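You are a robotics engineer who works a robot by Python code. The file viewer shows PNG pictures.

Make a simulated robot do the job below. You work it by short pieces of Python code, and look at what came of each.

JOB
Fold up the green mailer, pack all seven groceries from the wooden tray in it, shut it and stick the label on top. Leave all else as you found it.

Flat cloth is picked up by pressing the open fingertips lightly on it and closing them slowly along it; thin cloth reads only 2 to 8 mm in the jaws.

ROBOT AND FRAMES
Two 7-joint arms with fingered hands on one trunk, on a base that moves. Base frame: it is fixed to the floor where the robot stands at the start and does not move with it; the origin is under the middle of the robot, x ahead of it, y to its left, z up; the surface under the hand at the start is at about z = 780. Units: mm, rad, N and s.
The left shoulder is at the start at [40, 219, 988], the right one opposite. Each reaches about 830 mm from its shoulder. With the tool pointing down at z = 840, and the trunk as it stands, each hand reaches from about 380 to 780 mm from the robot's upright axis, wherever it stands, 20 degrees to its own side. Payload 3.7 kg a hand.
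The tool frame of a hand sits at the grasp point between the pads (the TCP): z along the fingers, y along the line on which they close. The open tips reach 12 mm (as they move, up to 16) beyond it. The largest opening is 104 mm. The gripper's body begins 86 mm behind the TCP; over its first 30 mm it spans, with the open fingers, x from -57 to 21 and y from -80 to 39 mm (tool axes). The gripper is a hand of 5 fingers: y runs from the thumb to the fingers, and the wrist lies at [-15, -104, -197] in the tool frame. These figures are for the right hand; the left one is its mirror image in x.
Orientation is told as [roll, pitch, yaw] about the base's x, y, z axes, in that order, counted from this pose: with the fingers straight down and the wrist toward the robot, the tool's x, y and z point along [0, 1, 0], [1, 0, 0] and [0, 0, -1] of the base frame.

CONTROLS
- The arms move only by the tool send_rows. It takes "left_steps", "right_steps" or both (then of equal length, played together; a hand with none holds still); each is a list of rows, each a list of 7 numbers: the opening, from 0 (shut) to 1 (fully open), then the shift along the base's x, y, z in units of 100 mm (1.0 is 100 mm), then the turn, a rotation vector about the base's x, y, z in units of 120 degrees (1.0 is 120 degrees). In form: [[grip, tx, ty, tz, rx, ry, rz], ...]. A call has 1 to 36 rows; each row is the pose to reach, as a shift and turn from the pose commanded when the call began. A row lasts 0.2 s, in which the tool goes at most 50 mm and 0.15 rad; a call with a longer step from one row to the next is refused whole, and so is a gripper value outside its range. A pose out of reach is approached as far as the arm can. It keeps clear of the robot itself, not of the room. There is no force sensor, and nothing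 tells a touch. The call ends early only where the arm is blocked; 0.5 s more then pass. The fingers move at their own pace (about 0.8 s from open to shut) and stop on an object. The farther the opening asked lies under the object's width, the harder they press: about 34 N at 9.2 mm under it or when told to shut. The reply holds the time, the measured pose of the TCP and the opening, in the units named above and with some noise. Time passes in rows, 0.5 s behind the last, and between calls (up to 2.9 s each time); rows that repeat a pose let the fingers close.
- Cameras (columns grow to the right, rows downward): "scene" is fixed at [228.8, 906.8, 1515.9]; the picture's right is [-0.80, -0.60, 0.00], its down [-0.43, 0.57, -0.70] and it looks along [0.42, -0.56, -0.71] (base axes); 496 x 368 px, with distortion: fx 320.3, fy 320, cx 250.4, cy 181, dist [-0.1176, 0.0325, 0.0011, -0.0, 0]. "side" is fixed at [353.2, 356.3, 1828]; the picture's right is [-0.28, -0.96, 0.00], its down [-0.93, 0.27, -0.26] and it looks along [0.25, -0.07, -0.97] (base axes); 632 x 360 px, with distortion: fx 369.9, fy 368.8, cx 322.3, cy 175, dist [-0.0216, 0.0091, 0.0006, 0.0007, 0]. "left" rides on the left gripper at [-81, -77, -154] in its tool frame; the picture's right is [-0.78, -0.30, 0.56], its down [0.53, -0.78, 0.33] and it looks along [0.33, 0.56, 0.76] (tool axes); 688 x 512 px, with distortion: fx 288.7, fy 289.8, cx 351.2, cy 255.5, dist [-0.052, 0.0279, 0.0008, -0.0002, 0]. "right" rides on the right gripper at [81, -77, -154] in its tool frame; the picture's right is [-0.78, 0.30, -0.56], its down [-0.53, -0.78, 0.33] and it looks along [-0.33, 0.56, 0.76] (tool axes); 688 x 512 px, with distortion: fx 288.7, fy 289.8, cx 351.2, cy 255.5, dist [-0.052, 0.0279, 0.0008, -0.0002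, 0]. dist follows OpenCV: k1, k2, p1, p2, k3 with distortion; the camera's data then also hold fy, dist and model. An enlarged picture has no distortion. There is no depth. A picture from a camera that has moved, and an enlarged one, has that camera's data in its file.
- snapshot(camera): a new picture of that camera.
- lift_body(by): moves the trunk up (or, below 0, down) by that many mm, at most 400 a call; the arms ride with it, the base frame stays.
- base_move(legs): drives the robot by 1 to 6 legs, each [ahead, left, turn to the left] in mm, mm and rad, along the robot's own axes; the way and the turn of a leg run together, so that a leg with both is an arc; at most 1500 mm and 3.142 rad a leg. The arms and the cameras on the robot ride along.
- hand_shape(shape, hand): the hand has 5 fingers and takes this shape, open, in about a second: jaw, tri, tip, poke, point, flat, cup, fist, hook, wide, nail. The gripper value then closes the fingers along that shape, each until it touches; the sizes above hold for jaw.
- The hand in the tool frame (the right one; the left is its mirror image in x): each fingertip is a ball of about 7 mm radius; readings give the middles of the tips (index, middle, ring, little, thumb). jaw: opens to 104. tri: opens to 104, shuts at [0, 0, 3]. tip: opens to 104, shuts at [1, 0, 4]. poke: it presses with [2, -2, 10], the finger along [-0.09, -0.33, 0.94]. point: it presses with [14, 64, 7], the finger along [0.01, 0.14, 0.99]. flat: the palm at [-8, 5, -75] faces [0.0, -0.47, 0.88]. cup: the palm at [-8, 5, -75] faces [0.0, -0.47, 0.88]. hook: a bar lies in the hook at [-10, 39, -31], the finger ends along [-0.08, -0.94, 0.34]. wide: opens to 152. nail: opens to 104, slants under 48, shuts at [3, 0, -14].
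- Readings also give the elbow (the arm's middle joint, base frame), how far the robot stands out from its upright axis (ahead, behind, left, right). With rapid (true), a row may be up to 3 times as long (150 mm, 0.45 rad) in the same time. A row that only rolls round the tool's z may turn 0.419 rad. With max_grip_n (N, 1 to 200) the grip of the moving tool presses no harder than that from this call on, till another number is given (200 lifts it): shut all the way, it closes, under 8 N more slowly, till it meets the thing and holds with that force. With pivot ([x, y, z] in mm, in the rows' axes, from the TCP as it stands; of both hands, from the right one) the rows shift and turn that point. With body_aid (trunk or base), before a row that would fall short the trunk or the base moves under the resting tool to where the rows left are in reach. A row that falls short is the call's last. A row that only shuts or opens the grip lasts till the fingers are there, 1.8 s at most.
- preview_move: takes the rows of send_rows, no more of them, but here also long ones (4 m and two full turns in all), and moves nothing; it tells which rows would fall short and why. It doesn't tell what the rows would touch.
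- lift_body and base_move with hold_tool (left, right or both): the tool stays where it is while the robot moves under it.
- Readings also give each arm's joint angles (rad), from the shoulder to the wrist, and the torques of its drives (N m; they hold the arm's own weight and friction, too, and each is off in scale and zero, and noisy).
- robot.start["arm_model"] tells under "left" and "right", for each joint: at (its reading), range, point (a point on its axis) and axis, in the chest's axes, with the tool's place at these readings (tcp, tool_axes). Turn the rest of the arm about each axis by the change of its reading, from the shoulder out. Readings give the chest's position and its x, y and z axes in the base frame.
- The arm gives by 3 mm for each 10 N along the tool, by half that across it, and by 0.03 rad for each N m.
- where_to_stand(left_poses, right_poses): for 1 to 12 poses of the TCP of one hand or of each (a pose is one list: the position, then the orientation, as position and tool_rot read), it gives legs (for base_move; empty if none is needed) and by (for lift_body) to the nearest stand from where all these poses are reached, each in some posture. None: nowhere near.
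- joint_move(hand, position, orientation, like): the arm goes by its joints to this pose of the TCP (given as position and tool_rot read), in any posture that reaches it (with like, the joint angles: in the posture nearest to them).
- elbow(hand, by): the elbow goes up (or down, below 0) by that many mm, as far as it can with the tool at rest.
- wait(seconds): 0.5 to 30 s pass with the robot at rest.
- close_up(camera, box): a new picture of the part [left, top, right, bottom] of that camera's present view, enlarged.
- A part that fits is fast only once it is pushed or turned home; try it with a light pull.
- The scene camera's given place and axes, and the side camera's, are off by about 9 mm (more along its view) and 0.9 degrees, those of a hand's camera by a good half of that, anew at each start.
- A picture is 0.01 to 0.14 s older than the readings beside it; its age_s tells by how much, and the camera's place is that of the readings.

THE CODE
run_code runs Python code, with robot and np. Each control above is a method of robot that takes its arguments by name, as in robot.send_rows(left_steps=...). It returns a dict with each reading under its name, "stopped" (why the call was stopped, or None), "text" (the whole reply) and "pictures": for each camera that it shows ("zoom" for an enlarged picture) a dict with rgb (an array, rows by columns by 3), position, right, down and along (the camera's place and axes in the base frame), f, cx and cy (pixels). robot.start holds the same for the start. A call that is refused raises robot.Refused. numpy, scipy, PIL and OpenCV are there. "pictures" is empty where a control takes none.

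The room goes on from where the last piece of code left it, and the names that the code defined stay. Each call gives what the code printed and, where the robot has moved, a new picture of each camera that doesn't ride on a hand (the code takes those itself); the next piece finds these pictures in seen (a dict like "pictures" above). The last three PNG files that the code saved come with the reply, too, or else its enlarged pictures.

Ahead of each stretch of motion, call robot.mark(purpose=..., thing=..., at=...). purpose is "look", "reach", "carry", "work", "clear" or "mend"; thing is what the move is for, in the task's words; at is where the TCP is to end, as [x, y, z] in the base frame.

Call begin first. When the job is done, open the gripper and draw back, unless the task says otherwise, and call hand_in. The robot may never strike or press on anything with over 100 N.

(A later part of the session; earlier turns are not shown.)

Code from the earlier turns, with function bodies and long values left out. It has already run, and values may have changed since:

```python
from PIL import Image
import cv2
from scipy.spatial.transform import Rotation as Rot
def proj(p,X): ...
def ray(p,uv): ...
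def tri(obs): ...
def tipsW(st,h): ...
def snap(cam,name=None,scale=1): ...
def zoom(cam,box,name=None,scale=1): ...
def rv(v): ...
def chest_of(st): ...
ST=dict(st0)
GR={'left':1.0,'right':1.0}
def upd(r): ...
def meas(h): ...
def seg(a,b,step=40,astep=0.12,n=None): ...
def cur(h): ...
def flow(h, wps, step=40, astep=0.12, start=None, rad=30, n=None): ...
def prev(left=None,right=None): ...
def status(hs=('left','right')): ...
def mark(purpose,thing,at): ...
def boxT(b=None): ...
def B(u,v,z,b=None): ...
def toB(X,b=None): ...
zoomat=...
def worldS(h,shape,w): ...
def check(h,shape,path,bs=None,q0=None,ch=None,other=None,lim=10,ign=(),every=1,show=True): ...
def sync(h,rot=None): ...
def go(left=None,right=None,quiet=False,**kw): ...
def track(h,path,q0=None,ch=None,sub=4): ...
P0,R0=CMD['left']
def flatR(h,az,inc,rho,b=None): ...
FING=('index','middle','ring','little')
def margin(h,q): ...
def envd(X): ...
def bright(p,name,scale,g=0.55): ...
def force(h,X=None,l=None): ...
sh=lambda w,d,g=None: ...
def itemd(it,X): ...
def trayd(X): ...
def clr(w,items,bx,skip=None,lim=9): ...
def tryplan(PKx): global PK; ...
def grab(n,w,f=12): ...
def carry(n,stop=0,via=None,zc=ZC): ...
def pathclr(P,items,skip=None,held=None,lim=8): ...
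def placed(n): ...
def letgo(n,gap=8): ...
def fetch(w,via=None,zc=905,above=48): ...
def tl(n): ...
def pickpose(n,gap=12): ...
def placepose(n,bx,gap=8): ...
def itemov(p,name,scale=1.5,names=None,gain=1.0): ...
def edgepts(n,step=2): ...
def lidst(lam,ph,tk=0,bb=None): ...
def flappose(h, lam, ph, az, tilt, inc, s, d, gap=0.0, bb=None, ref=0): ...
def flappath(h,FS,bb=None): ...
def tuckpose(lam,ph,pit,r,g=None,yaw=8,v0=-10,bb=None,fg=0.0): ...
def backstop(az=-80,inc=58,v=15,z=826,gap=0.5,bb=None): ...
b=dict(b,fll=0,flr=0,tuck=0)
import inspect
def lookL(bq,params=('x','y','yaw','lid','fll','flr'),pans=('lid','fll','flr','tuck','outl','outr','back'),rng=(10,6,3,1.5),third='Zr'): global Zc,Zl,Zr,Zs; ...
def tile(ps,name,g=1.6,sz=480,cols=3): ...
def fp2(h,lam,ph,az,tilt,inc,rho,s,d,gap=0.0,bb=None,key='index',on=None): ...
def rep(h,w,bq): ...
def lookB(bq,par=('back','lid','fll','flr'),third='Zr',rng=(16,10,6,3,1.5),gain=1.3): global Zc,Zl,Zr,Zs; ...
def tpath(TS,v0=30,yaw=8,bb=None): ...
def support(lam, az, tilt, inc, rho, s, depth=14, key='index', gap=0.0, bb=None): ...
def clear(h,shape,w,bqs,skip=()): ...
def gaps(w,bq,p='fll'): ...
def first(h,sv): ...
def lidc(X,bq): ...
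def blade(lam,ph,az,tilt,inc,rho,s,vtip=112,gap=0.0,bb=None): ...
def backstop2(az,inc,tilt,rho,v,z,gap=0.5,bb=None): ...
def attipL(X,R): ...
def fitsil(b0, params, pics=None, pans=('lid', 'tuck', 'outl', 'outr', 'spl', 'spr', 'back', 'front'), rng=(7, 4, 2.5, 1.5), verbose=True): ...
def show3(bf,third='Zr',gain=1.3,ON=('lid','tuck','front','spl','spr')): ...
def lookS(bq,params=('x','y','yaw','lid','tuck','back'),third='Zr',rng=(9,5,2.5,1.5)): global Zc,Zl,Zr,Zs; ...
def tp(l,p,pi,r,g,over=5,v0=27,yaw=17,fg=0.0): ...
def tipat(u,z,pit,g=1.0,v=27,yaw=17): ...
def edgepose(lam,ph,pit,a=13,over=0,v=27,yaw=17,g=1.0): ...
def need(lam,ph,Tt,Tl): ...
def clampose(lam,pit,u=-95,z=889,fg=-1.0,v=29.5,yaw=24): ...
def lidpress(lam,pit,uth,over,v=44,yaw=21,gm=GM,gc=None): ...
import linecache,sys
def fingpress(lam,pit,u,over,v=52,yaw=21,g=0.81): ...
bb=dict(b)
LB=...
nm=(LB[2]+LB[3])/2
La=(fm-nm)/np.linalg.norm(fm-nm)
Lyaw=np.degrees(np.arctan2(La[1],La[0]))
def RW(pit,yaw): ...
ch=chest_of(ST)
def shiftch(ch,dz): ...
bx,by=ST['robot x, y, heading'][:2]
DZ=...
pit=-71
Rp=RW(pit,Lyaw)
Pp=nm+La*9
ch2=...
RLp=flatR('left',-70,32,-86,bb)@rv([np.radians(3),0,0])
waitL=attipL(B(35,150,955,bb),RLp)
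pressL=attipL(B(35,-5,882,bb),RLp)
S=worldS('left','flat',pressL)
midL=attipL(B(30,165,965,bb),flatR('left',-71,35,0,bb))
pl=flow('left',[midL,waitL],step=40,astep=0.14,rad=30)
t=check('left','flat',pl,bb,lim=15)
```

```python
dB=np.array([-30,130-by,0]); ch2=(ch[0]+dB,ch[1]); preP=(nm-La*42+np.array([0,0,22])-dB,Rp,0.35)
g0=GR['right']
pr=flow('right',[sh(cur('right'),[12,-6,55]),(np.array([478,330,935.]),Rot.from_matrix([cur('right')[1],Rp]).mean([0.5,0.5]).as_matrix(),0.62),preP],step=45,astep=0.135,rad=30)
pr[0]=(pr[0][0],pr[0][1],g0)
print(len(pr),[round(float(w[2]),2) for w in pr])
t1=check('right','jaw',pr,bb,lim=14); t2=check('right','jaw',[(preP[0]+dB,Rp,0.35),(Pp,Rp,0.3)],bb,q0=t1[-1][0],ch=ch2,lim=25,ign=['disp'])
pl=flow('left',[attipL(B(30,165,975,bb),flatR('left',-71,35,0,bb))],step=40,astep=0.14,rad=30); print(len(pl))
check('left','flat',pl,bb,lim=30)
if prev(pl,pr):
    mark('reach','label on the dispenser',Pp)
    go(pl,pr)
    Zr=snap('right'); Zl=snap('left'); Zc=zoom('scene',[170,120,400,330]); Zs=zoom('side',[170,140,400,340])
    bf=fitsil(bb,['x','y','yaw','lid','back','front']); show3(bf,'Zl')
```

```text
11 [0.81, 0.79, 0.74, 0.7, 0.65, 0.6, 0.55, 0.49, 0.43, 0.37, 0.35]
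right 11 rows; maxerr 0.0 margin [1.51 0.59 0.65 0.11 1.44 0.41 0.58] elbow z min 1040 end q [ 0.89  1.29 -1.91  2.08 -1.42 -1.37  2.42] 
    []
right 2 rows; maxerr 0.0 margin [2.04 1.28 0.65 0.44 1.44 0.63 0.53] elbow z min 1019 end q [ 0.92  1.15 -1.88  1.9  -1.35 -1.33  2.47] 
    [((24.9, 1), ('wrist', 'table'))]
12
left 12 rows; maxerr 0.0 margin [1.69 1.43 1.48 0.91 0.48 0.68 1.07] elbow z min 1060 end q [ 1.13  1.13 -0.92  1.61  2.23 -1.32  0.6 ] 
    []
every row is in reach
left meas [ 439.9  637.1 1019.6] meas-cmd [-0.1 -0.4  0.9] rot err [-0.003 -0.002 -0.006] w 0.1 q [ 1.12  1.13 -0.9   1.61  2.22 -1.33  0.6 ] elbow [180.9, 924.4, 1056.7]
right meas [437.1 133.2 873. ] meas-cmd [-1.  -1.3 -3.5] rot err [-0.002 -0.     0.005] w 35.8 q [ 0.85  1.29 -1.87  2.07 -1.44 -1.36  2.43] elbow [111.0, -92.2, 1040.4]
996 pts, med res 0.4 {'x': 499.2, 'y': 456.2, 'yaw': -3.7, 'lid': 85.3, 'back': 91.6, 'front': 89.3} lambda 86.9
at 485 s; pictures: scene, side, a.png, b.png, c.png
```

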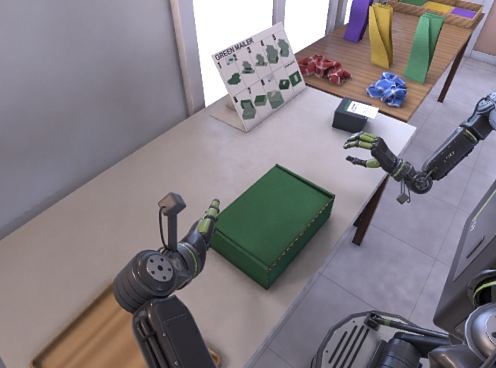

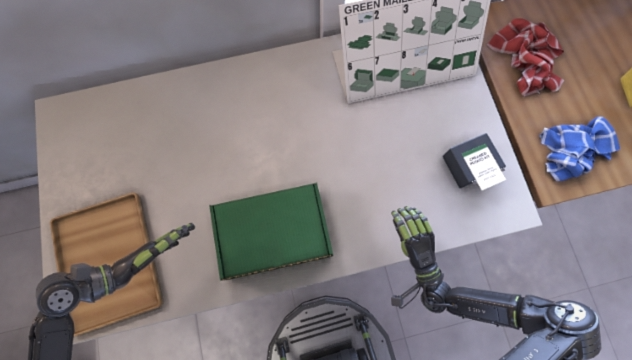

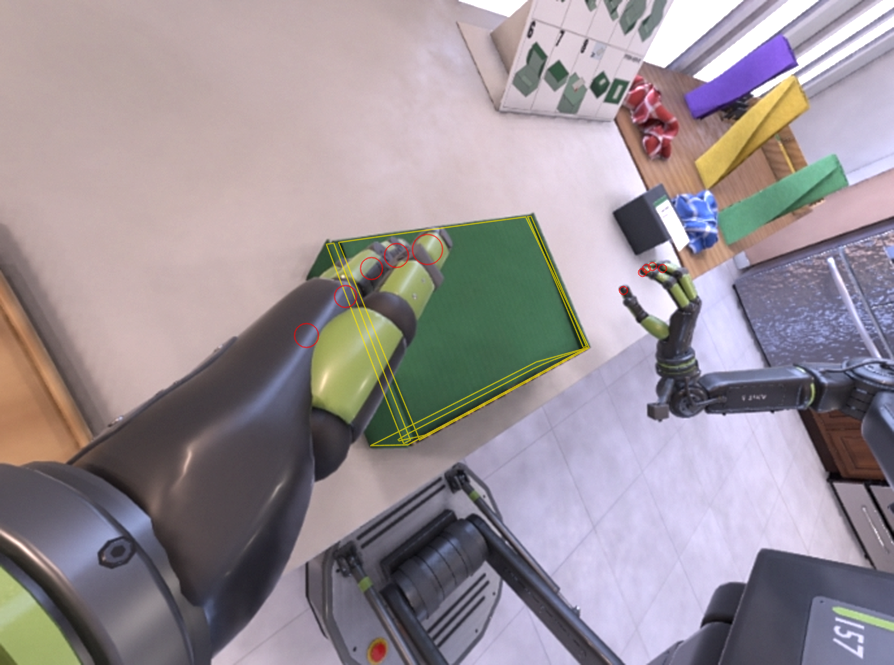

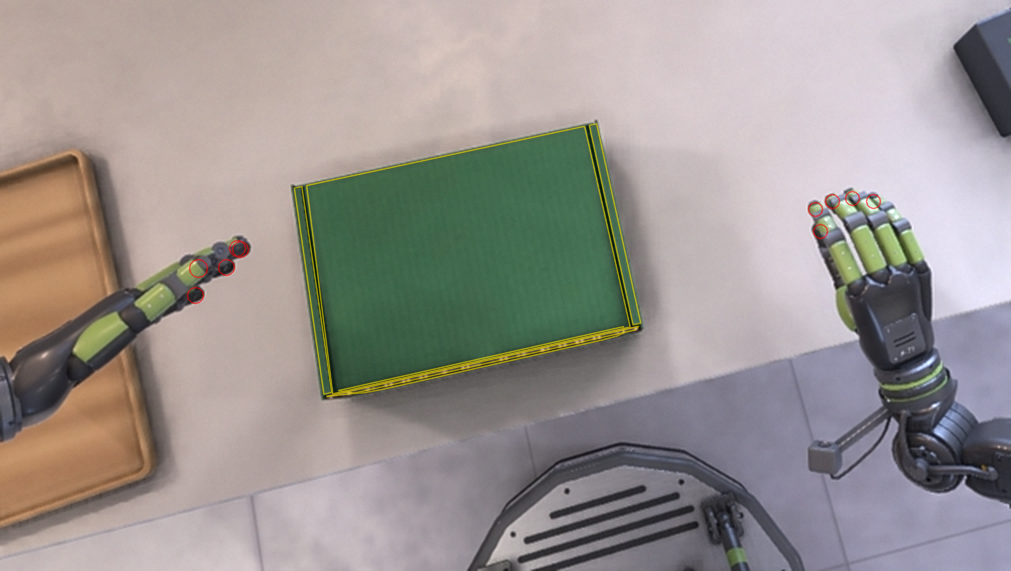

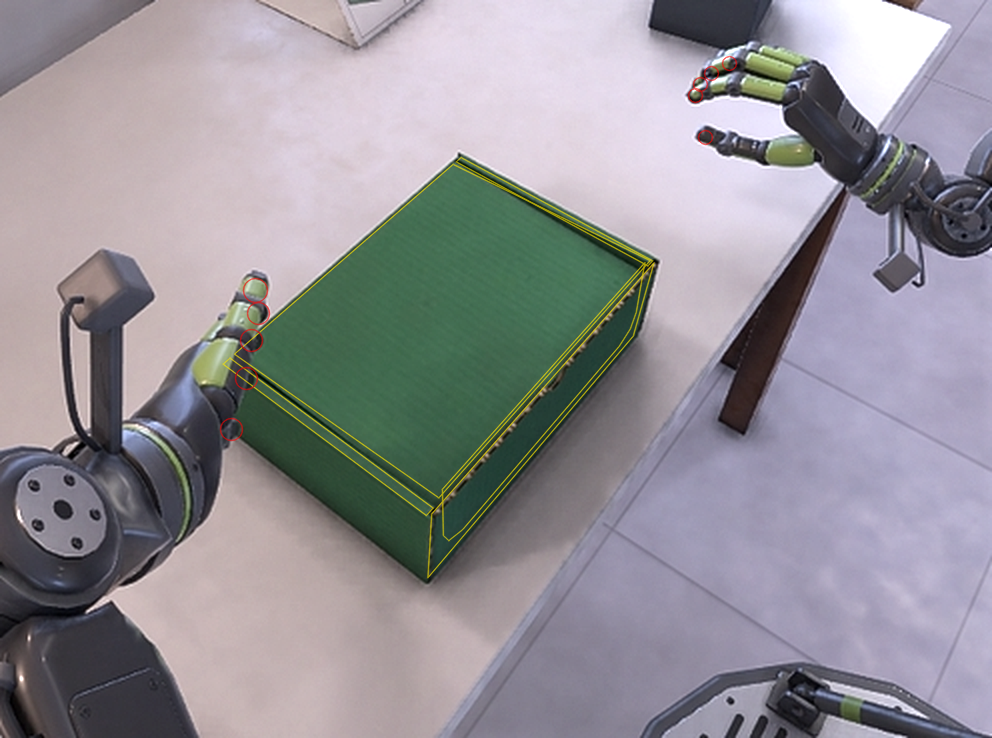

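```python
z1=zoomat('scene',B(-90,120,870,bb),70); z2=zoomat('scene',B(-80,-120,870,bb),70); z3=zoomat('left',B(-80,0,870,bb),170)
tile([z1,z2,z3],'a.png',g=1.6,sz=520,cols=3)
th=ST['robot x, y, heading'][2]; dloc=rv([0,0,-th])@dB
mark('reach','label on the dispenser',Pp)
r=upd(robot.base_move(legs=[[float(dloc[0]),float(dloc[1]),0.0]])); print([l for l in r['text'].split('\n') if not l.startswith(('left_','right_'))])
sync('left'); sync('right'); status()
Zr=snap('right'); zl=zoomat('right',nm+La*30,90)
def labov(p,name,L,scale=1.3,gain=1.0):
    X=np.vstack([np.linspace(a,c,10) for a,c in zip(L,np.roll(L,-1,0))])
    im=np.array(Image.fromarray(np.clip(p['rgb']*gain,0,255).astype('uint8')).resize((int(p['rgb'].shape[1]*scale),int(p['rgb'].shape[0]*scale)),Image.LANCZOS)); q=(proj(p,X)+0.5)*scale-0.5
    for a,c in zip(q,np.roll(q,-1,0)):
        if np.abs(np.r_[a,c]).max()<4000: cv2.line(im,tuple((a*16).astype(int)),tuple((c*16).astype(int)),(255,0,0),1,cv2.LINE_AA,4)
    Image.fromarray(im).save(name)
labov(Zr,'b.png',LB); labov(zl,'c.png',LB)
```

```text
['time: 487.4', 'trunk travel left (down, up): [-351.0, 121.0]', 'robot x, y, heading: [-31.9, 128.3, -0.008]', 'stands out: [547.0, 374.0, 569.0, 589.0]', 'chest position: [-29.6, 125.7, 1112.4]', 'chest axes: [[1.0, -0.0069, -0.0009], [0.0069, 1.0, 0.0006], [0.0009, -0.0006, 1.0]]']
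sync left [ 411.2  339.9 1018.6] meas-cmd [-0.4 -2.3  1.6] rot [-0.002 -0.003 -0.004] fit 1.25
sync right [ 407.7 -163.7  874.3] meas-cmd [ 0.4 -0.3 -1.1] rot [-0.004  0.006  0.003] fit 1.23
left meas [ 410.8  337.6 1020.2] meas-cmd [-0.4 -2.3  1.6] rot err [0. 0. 0.] w 0.1 q [ 1.12  1.13 -0.9   1.61  2.22 -1.33  0.61] elbow [156.4, 624.4, 1058.7]
right meas [ 408.1 -164.   873.2] meas-cmd [ 0.4 -0.3 -1.1] rot err [0. 0. 0.] w 36.2 q [ 0.85  1.29 -1.87  2.07 -1.43 -1.36  2.43] elbow [79.5, -393.0, 1038.9]
at 487 s; pictures: scene, side, a.png, b.png, c.png
```

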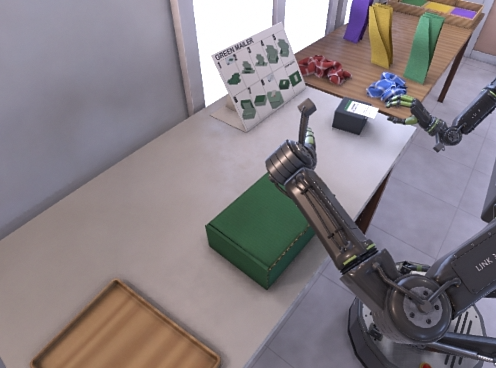

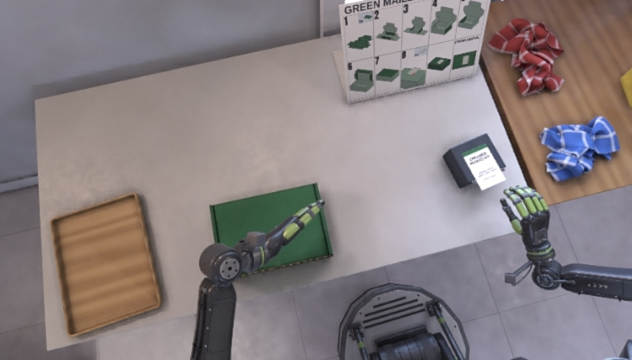

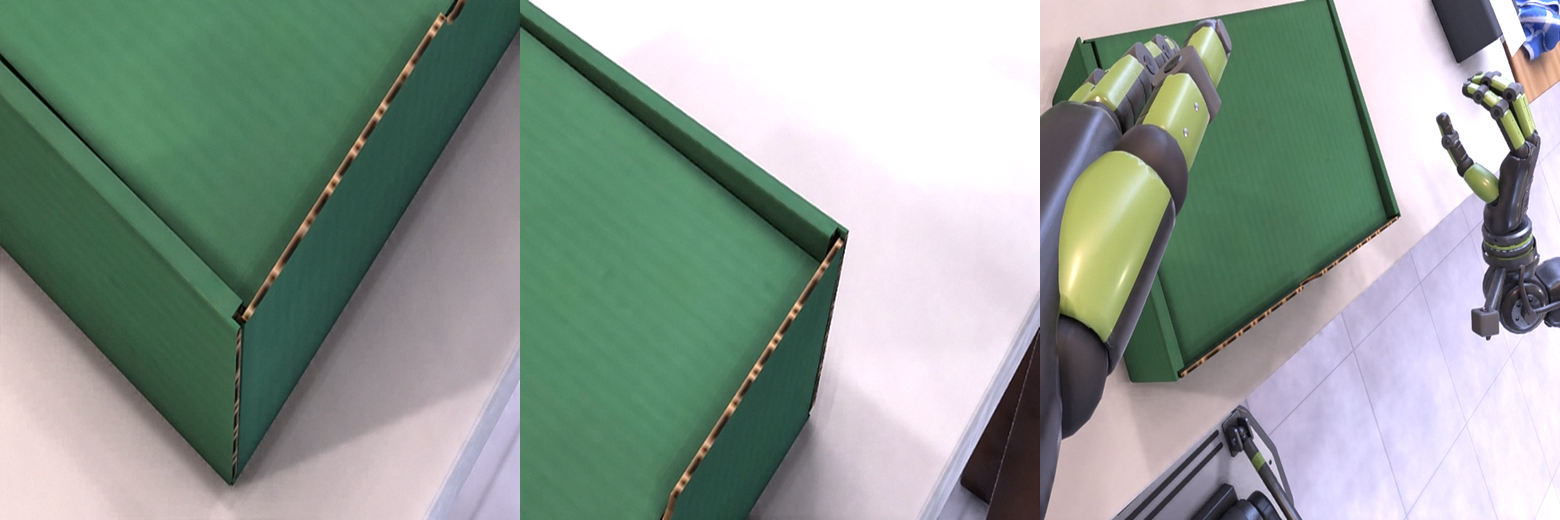

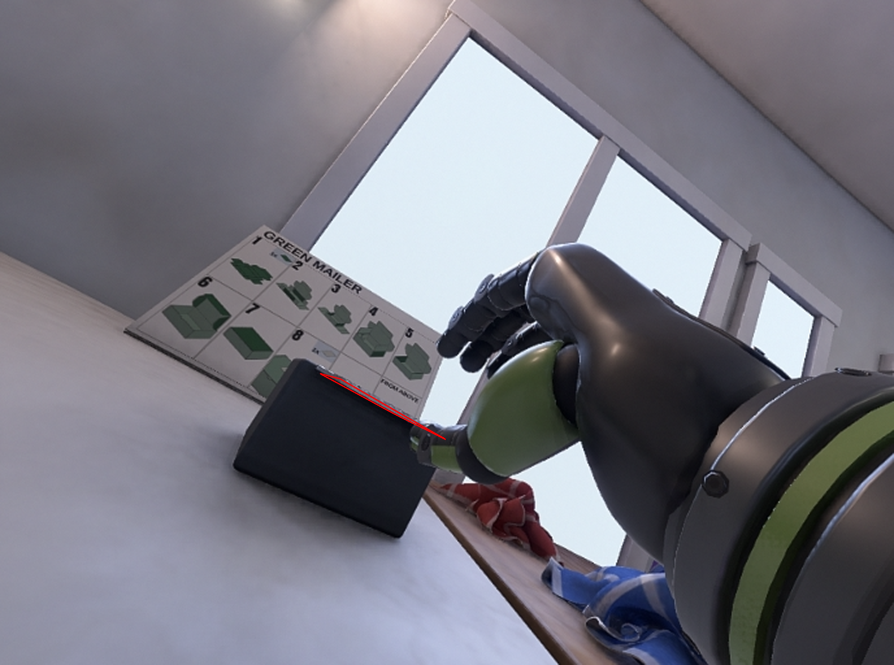

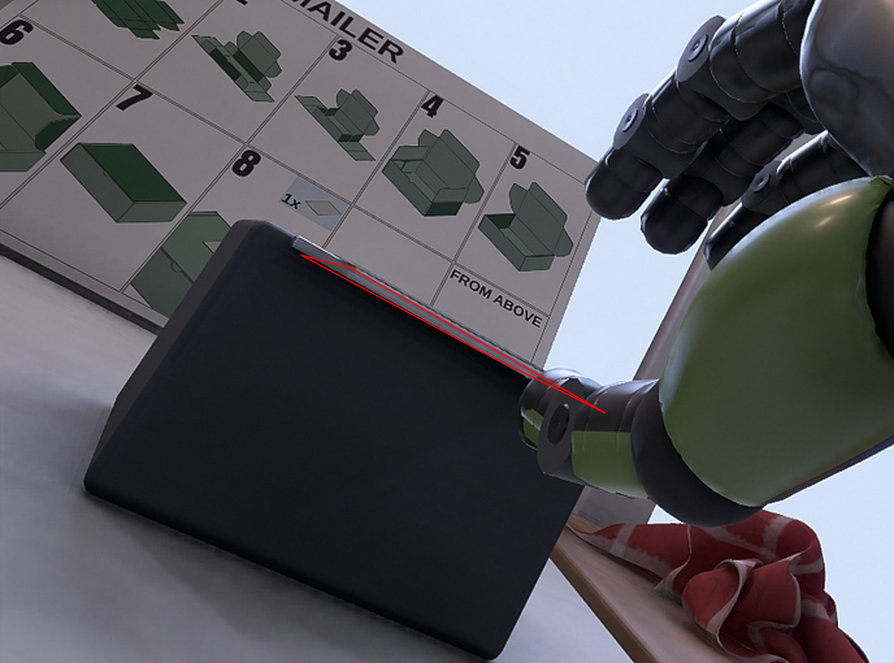

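```python
print(np.round(Zr['position'],1))
za=zoomat('right',LB[3]+La*12,32); zb=zoomat('right',nm+La*10,40)
labov(za,'a.png',LB,gain=1.8); bright(zb,'b.png',1.3)
zs=zoom('side',[455,135,520,200]); labov(zs,'c.png',LB,scale=2)
```

```text
[ 222.9 -111.6  847.9]
at 487 s; pictures: a.png, b.png, c.png
```

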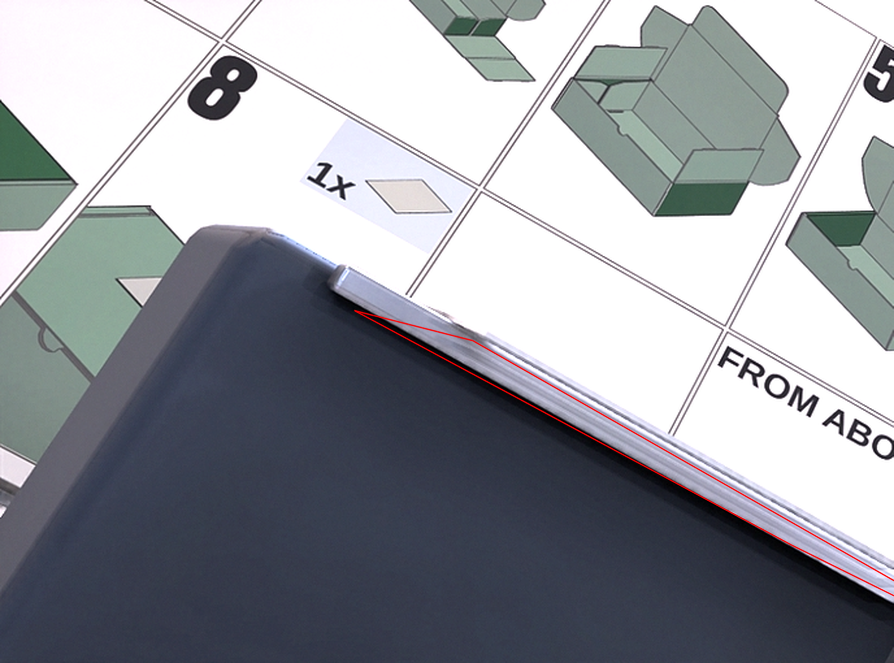

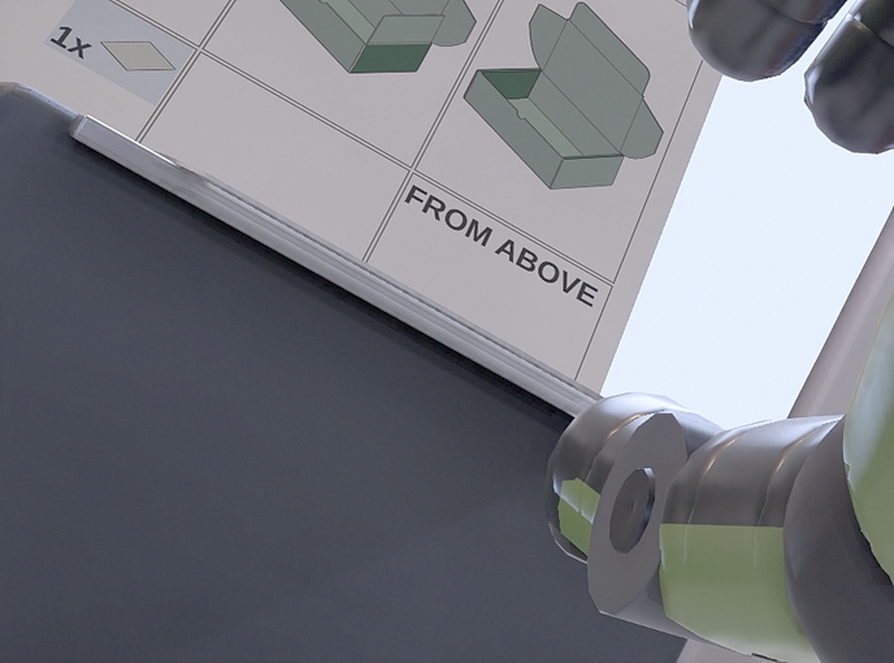

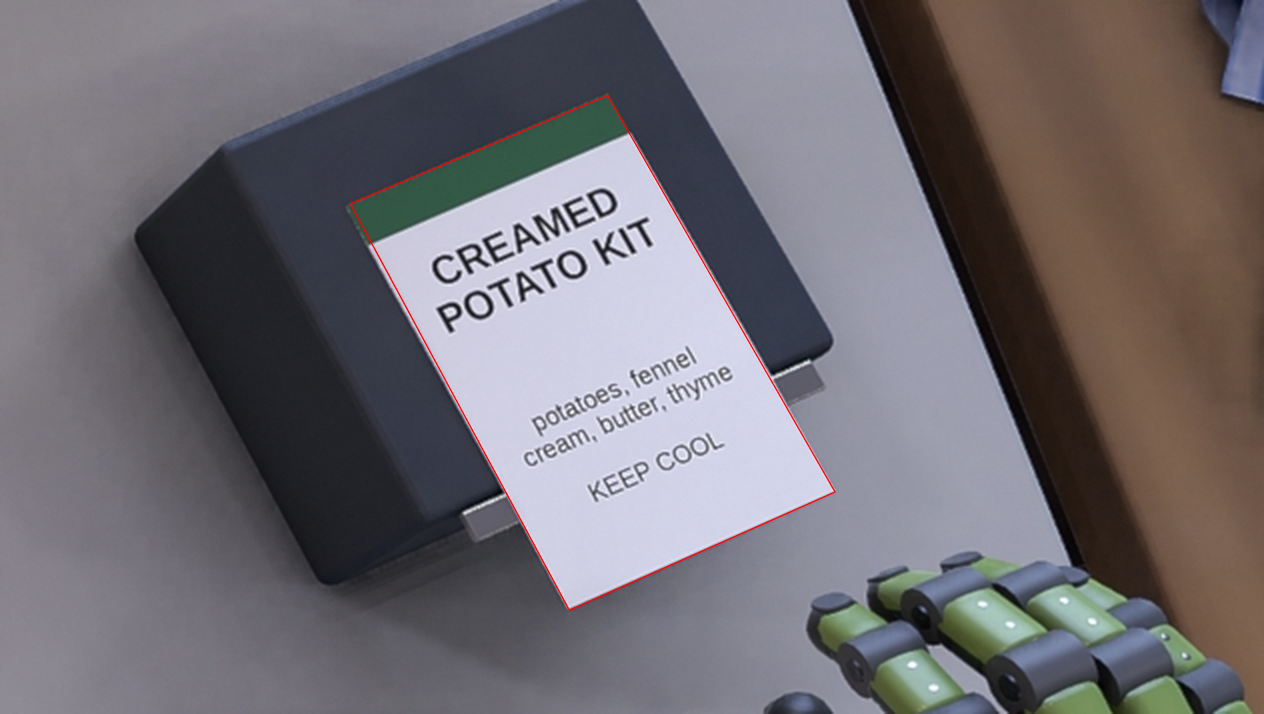

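```python
Pp=np.r_[(nm+La*11)[:2],856.5]+np.cross([0,0,1],La)*2
pr=flow('right',[(Pp-La*24,Rp,0.35),(Pp,Rp,0.3)],step=14,astep=0.1,rad=12)
print(len(pr),[np.round(w[0]).tolist() for w in pr])
mark('reach','label on the dispenser',Pp)
go(None,pr+[(Pp,Rp,0.0),(Pp,Rp,0.0)],max_grip_n=10)
T=tipsW(ST,'right'); R=meas('right')[1]; print(np.round((np.array(T)-meas('right')[0])@R,1).tolist(),np.round(T,1).tolist(),force('right'))
zb=zoomat('right',nm+La*15,50); bright(zb,'a.png',1.3)
zs=zoom('side',[455,135,520,200]); labov(zs,'c.png',LB,scale=1.6); zc=zoomat('scene',nm+La*25,70); labov(zc,'b.png',LB,scale=2)
```

```text
6 [[414.0, -162.0, 871.0], [423.0, -159.0, 865.0], [433.0, -157.0, 859.0], [444.0, -155.0, 857.0], [456.0, -154.0, 857.0], [460.0, -153.0, 857.0]]
right meas [ 459.5 -152.7  856.3] meas-cmd [-1.   0.3 -0.2] rot err [-0.006 -0.003  0.   ] w 0.0 q [ 0.87  1.16 -1.81  1.9  -1.37 -1.3   2.45] elbow [111.4, -374.3, 1016.3]
[[5.9, 5.7, 3.9], [-11.1, 5.3, 3.7], [-27.7, 4.4, -0.1], [-43.2, 4.2, -12.9], [0.5, -6.4, 2.8]] [[464.3, -146.2, 860.4], [466.0, -163.1, 860.2], [464.1, -180.0, 860.7], [453.9, -196.8, 864.7], [460.0, -152.2, 849.3]] [-0.9  0.3 -1.6]
at 491 s; pictures: scene, side, a.png, c.png, b.png
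```

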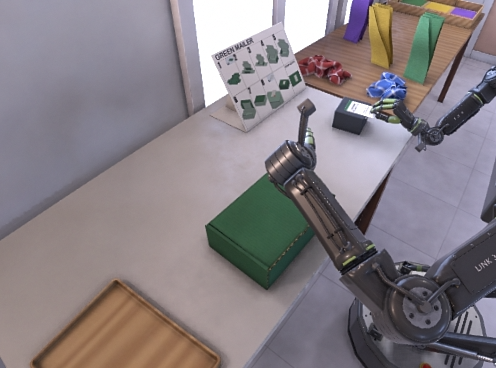

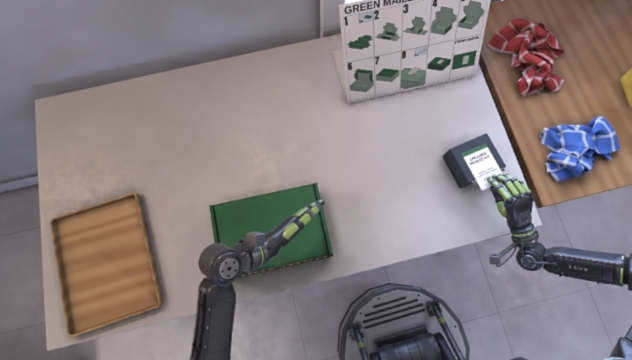

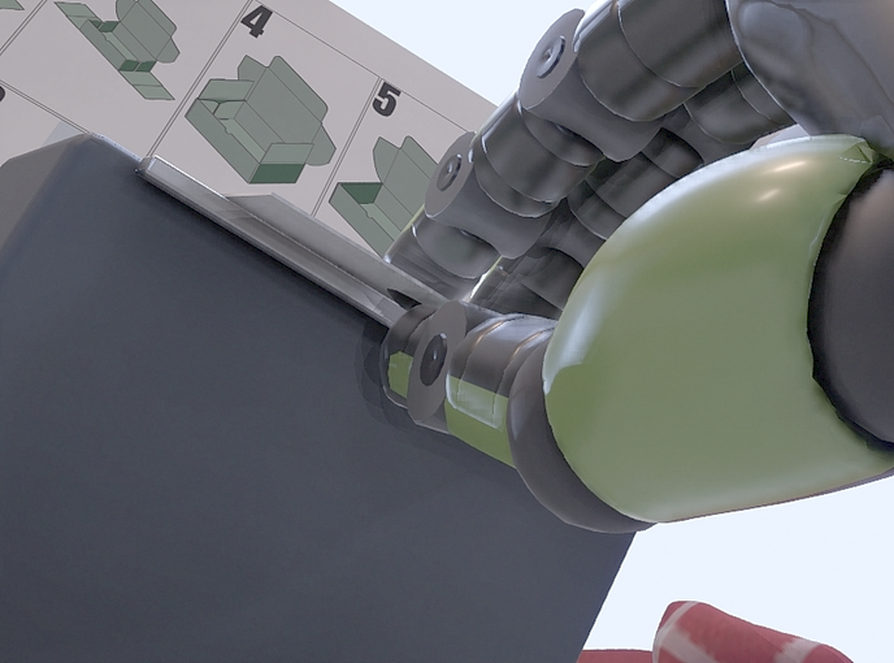

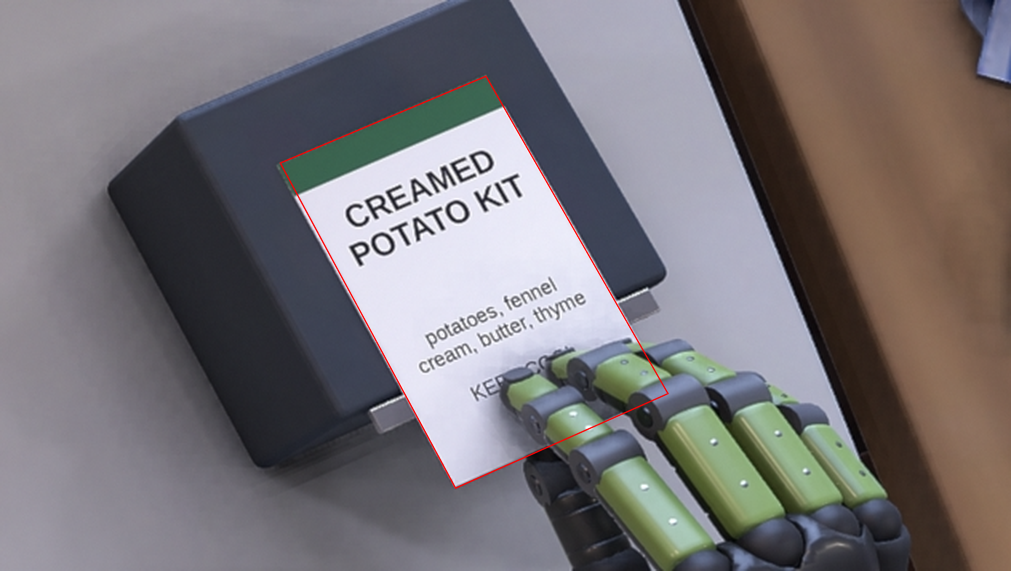

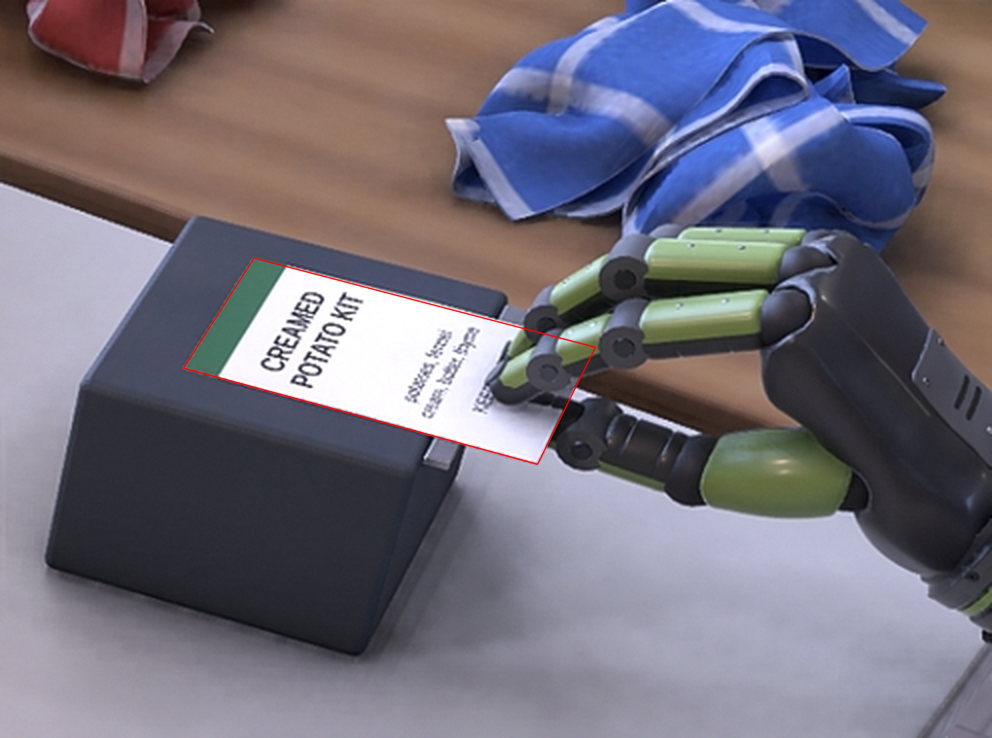

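```python
w=cur('right'); Z=np.array([0,0,1.])
pr=[sh(w,-La*a+Z*c) for a,c in[(2,3),(6,8),(11,16),(17,28),(22,42),(25,52)]]
mark('carry','label',B(-46,0,893))
go(None,pr)
T=tipsW(ST,'right'); R=meas('right')[1]; print(np.round((np.array(T)-meas('right')[0])@R,1).tolist(),force('right'))
zb=zoomat('right',meas('right')[0]+La*35-Z*12,85); bright(zb,'a.png',1.3)
zs=zoom('side',[455,125,540,210]); labov(zs,'c.png',LB,scale=1.6); zc=zoomat('scene',nm+La*25+Z*25,90); labov(zc,'b.png',LB,scale=2)
```

```text
right meas [ 435.3 -154.8  908. ] meas-cmd [-0.4  1.2 -0.5] rot err [-0.002  0.001  0.004] w 0.0 q [ 0.9   1.3  -1.77  2.12 -1.34 -1.25  2.37] elbow [82.6, -393.5, 1046.6]
[[5.3, 6.0, 4.5], [-10.2, 6.5, 4.1], [-28.7, 2.1, -0.8], [-42.5, 3.8, -11.8], [0.5, -5.0, 2.3]] [0.3 0.3 0.2]
at 492 s; pictures: scene, side, a.png, c.png, b.png
```

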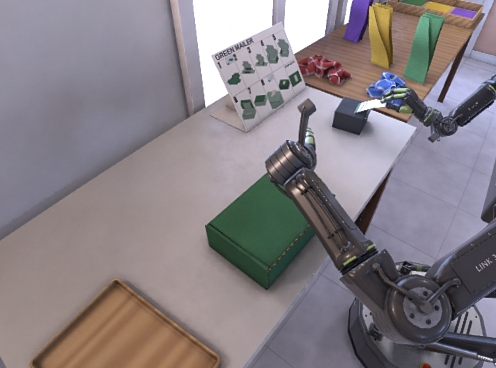

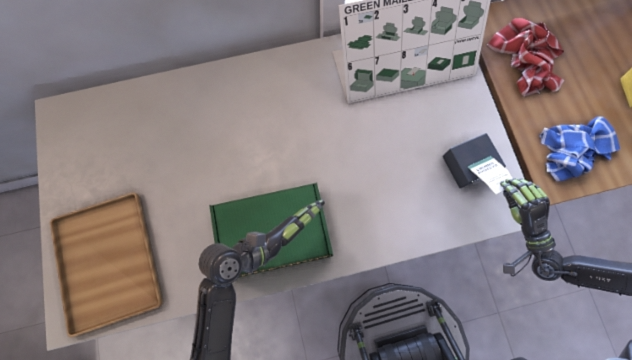

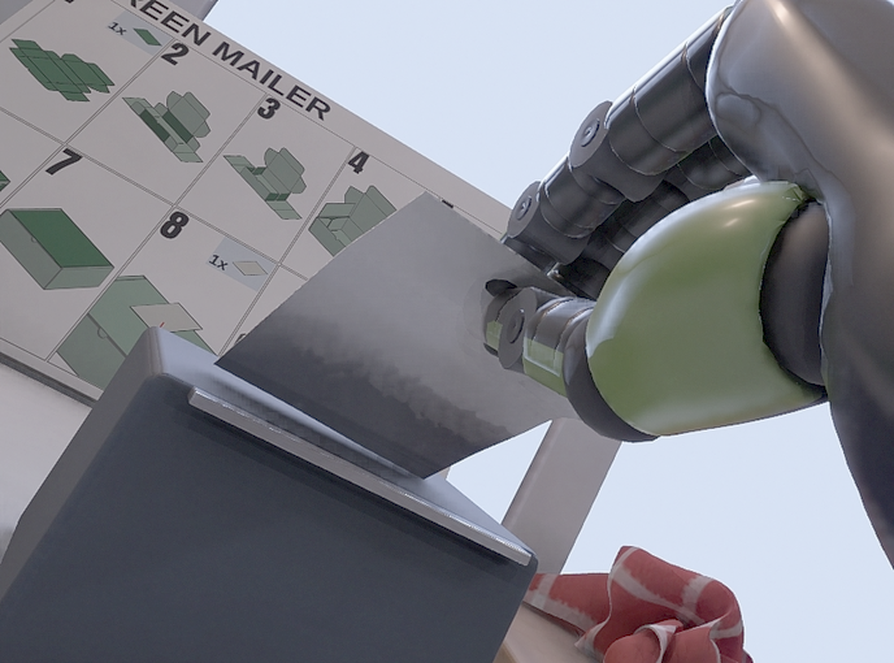

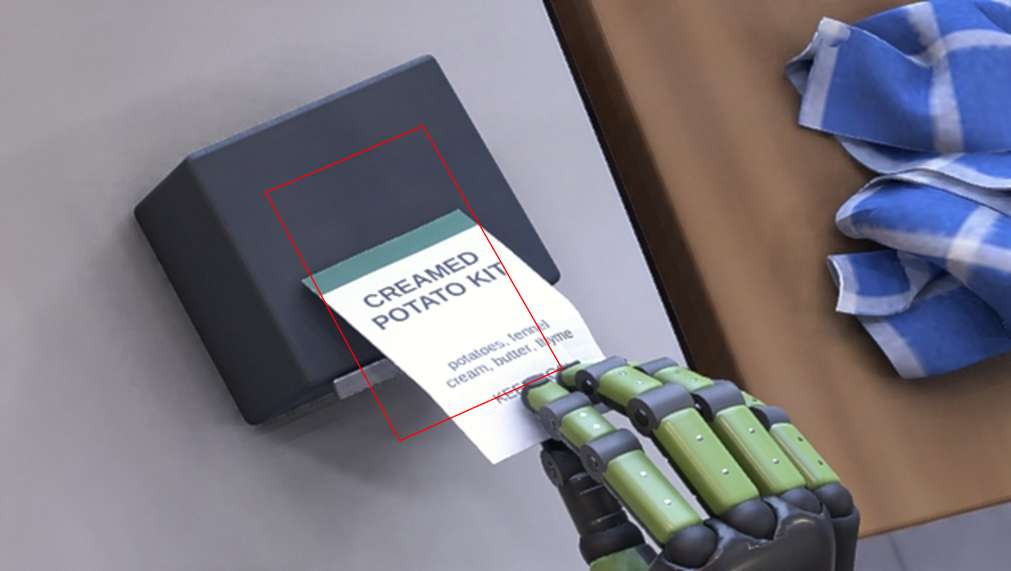

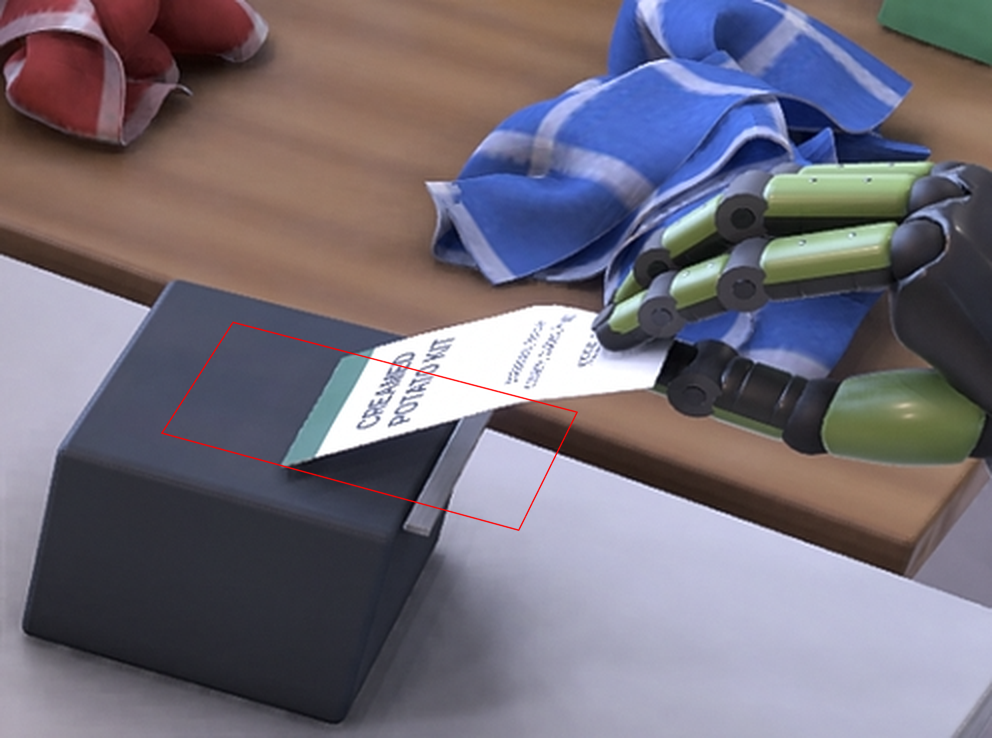

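```python
bx,by,th=ST['robot x, y, heading']; dB=np.array([0,415-by,0]); ch=chest_of(ST); ch2=(ch[0]+dB,ch[1])
b.update(x=498,y=456.4,yaw=-3.6,lid=91.4,back=90.5); BOX=b; bb=dict(b); Uu,Vv=boxT(b)[1][:,0],boxT(b)[1][:,1]
Rl=RW(-74,b['yaw']); over=B(-40,0,962)
pr=flow('right',[sh(cur('right'),[8,10,45]),(np.array([470,0,965.]),Rot.from_matrix([Rp,Rl]).mean().as_matrix(),0),(over-dB,Rl,0)],step=32,astep=0.1,rad=40)
RLp=flatR('left',-70,32,-86,bb)@rv([np.radians(3),0,0]); waitL=attipL(B(38,135,945,bb),RLp)
pl=flow('left',[sh(waitL,-dB)],step=40,astep=0.14,rad=30)
print(len(pr),len(pl))
t=check('right','jaw',pr,bb,lim=30,other=worldS('left','flat',pl[-1])); check('left','flat',pl,bb,lim=30)
check('right','jaw',[(over,Rl,0),(B(-46,0,892),Rl,0)],bb,q0=t[-1][0],ch=ch2,lim=15)
if prev(pl,pr):
    mark('carry','label',B(-46,0,893))
    go(pl,pr)
    zb=zoomat('right',meas('right')[0]+Uu*35-Z*18,85); bright(zb,'a.png',1.3)
    zs=zoomat('side',meas('right')[0]+Uu*35-Z*18,100); bright(zs,'c.png',1.6); zc=zoomat('scene',meas('right')[0]+Uu*35-Z*18,100); bright(zc,'b.png',2)
```

```text
13 12
right 13 rows; maxerr 0.0 margin [1.99 0.54 0.81 0.26 1.57 0.27 0.68] elbow z min 921 end q [ 0.92  0.14 -1.63  1.83 -1.03 -1.74  1.48] 
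    []
left 12 rows; maxerr 0.0 margin [1.84 1.32 1.67 0.95 0.66 0.59 2.03] elbow z min 1026 end q [ 1.05  0.92 -0.83  1.32  1.91 -1.36 -0.97] 
    []
right 2 rows; maxerr 0.0 margin [1.98 0.53 0.85 0.68 1.74 0.27 1.36] elbow z min 896 end q [ 0.83  0.13 -1.72  1.67 -1.12 -1.74  1.64] 
    [((1.4, 1), ('thumb', 'front')), ((3.3, 1), ('thumb', 'lid')), ((7.0, 1), ('thumb', 'tuck'))]
every row is in reach
left meas [500.3 393.6 907. ] meas-cmd [ 0.4  0.3 -0.5] rot err [-0.003  0.002 -0.002] w 0.1 q [ 1.04  0.92 -0.81  1.34  1.9  -1.36 -0.95] elbow [195.2, 586.9, 1021.4]
right meas [457.3 173.2 962.5] meas-cmd [-0.8  1.   0.5] rot err [-0.001  0.001  0.002] w 0.0 q [ 0.9   0.16 -1.61  1.85 -1.06 -1.72  1.46] elbow [257.2, -122.9, 913.6]
at 496 s; pictures: scene, side, a.png, c.png, b.png
```

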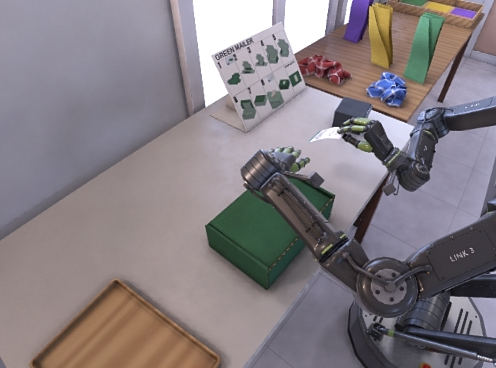

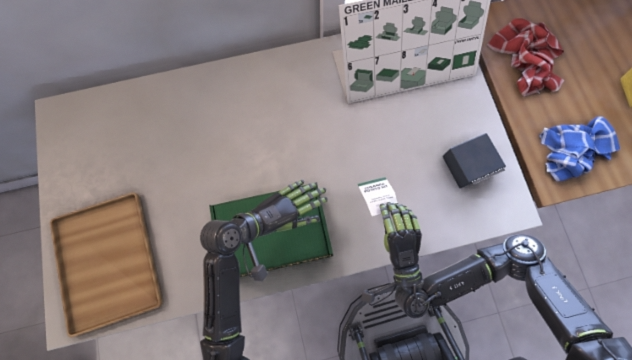

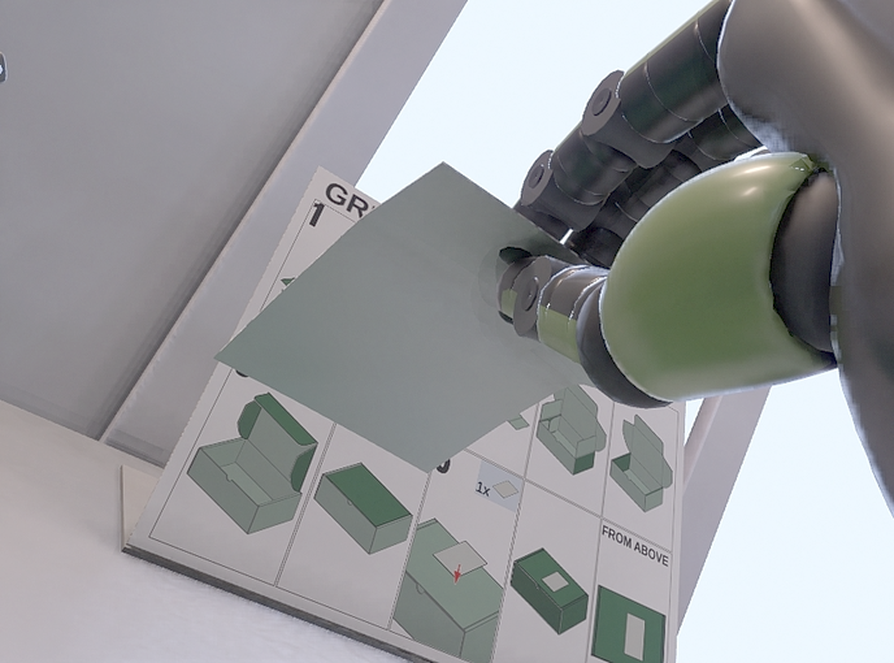

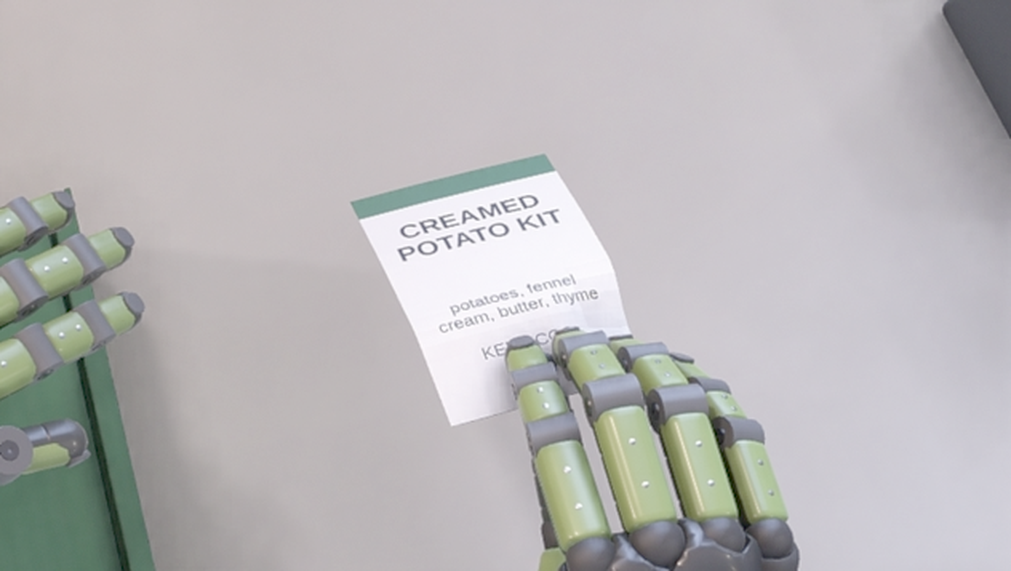

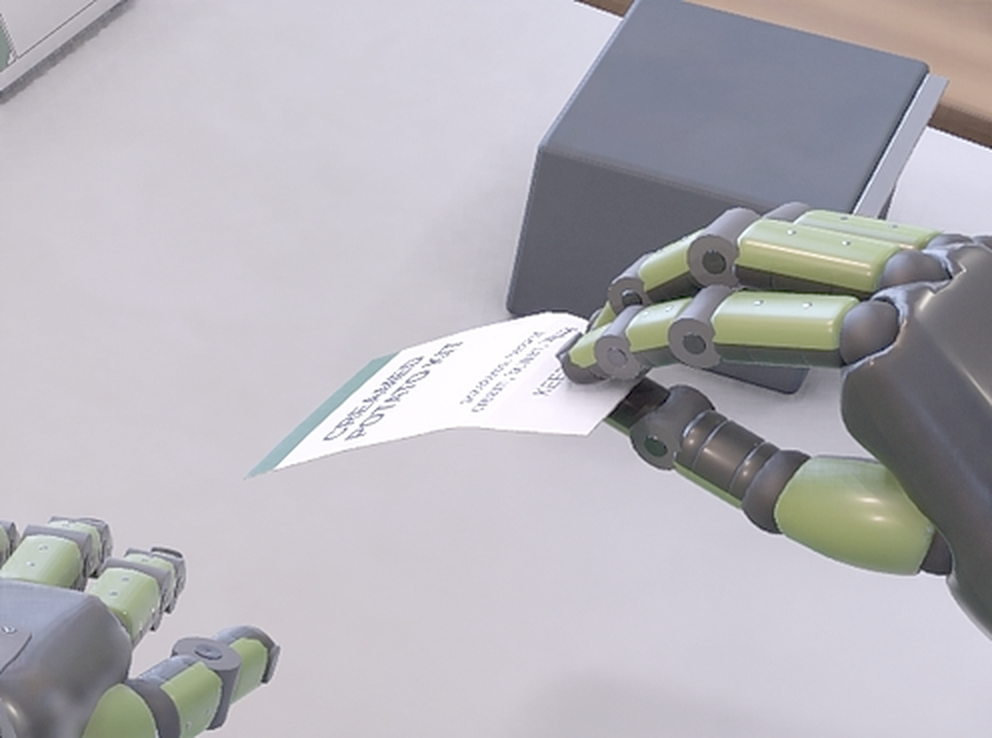

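```python
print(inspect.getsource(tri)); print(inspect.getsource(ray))
def tri3(obs):
    A=np.zeros((3,3)); c=np.zeros(3); L=[]
    for p,(x,y),s in obs:
        d=np.asarray(ray(p,((x+0.5)/s-0.5,(y+0.5)/s-0.5))).ravel()[-3:]; d=d/np.linalg.norm(d); o=np.array(p['position']); M=np.eye(3)-np.outer(d,d); A+=M; c+=M@o; L.append((M,o))
    X=np.linalg.solve(A,c); return X,[round(float(np.linalg.norm(M@(X-o))),1) for M,o in L]
cFL=tri3([(zb,(215,358),1.3),(zs,(350,202),1.6),(zc,(245,479),2)]); cFR=tri3([(zb,(429,472),1.3),(zs,(545,154),1.6),(zc,(372,358),2)]); cNL=tri3([(zb,(443,162),1.3),(zs,(451,426),1.6),(zc,(589,436),2)])
P0=meas('right')[0]
for n,c in(('FL',cFL),('FR',cFR),('NL',cNL)): print(n,np.round(c[0],1),c[1],'rel TCP (u,v,z)',np.round(boxT(bb)[1].T@(c[0]-P0),1))
print(np.linalg.norm(cFL[0]-cFR[0]),np.linalg.norm(cFL[0]-cNL[0]))
```

```text
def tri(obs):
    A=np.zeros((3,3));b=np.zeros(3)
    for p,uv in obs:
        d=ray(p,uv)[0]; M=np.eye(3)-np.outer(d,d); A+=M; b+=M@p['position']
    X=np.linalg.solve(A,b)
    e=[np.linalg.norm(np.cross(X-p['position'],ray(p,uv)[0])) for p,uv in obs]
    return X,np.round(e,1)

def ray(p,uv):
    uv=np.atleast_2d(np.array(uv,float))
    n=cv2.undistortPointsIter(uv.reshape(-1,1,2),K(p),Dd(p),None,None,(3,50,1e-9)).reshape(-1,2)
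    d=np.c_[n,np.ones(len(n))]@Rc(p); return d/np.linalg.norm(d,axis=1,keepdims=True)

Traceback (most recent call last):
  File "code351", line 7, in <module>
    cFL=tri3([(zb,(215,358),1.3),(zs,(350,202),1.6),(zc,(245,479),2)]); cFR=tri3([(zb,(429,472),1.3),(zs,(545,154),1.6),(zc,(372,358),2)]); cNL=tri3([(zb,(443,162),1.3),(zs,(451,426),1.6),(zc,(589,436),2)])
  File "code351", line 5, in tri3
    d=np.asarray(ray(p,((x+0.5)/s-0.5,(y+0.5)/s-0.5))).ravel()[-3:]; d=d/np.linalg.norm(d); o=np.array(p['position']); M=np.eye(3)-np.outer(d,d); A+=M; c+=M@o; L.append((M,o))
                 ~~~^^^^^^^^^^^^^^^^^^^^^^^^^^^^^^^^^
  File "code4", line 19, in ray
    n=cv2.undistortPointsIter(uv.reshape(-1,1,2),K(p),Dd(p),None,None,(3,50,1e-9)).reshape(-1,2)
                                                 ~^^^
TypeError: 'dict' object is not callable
at 496 s; pictures: none, as the robot has not moved
```

```python
src=[l for l in linecache.getlines('code4') if l.startswith('def K(')]; print(src); exec(''.join(src))
cFL=tri3([(zb,(215,358),1.3),(zs,(350,202),1.6),(zc,(245,479),2)]); cFR=tri3([(zb,(429,472),1.3),(zs,(545,154),1.6),(zc,(372,358),2)]); cNL=tri3([(zb,(443,162),1.3),(zs,(451,426),1.6),(zc,(589,436),2)])
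P0=meas('right')[0]
for n,c in(('FL',cFL),('FR',cFR),('NL',cNL)): print(n,np.round(c[0],1),c[1],'rel TCP (u,v,z)',np.round(boxT(bb)[1].T@(c[0]-P0),1))
print(np.linalg.norm(cFL[0]-cFR[0]),np.linalg.norm(cFL[0]-cNL[0]))
```

```text
["def K(p): return np.array([[p['f'],0,p['cx']],[0,p.get('fy',p['f']),p['cy']],[0,0,1.]])\n"]
FL [544.  209.4 909.4] [0.5, 0.3, 0.4] rel TCP (u,v,z) [ 84.2  41.6 -53.1]
FR [542.4 133.7 906.8] [0.7, 0.3, 0.5] rel TCP (u,v,z) [ 87.4 -34.1 -55.7]
NL [448.2 209.6 968.8] [0.4, 0.4, 0.4] rel TCP (u,v,z) [-11.4  35.7   6.3]
75.7720901968819 112.7553576623007
at 496 s; pictures: none, as the robot has not moved
```

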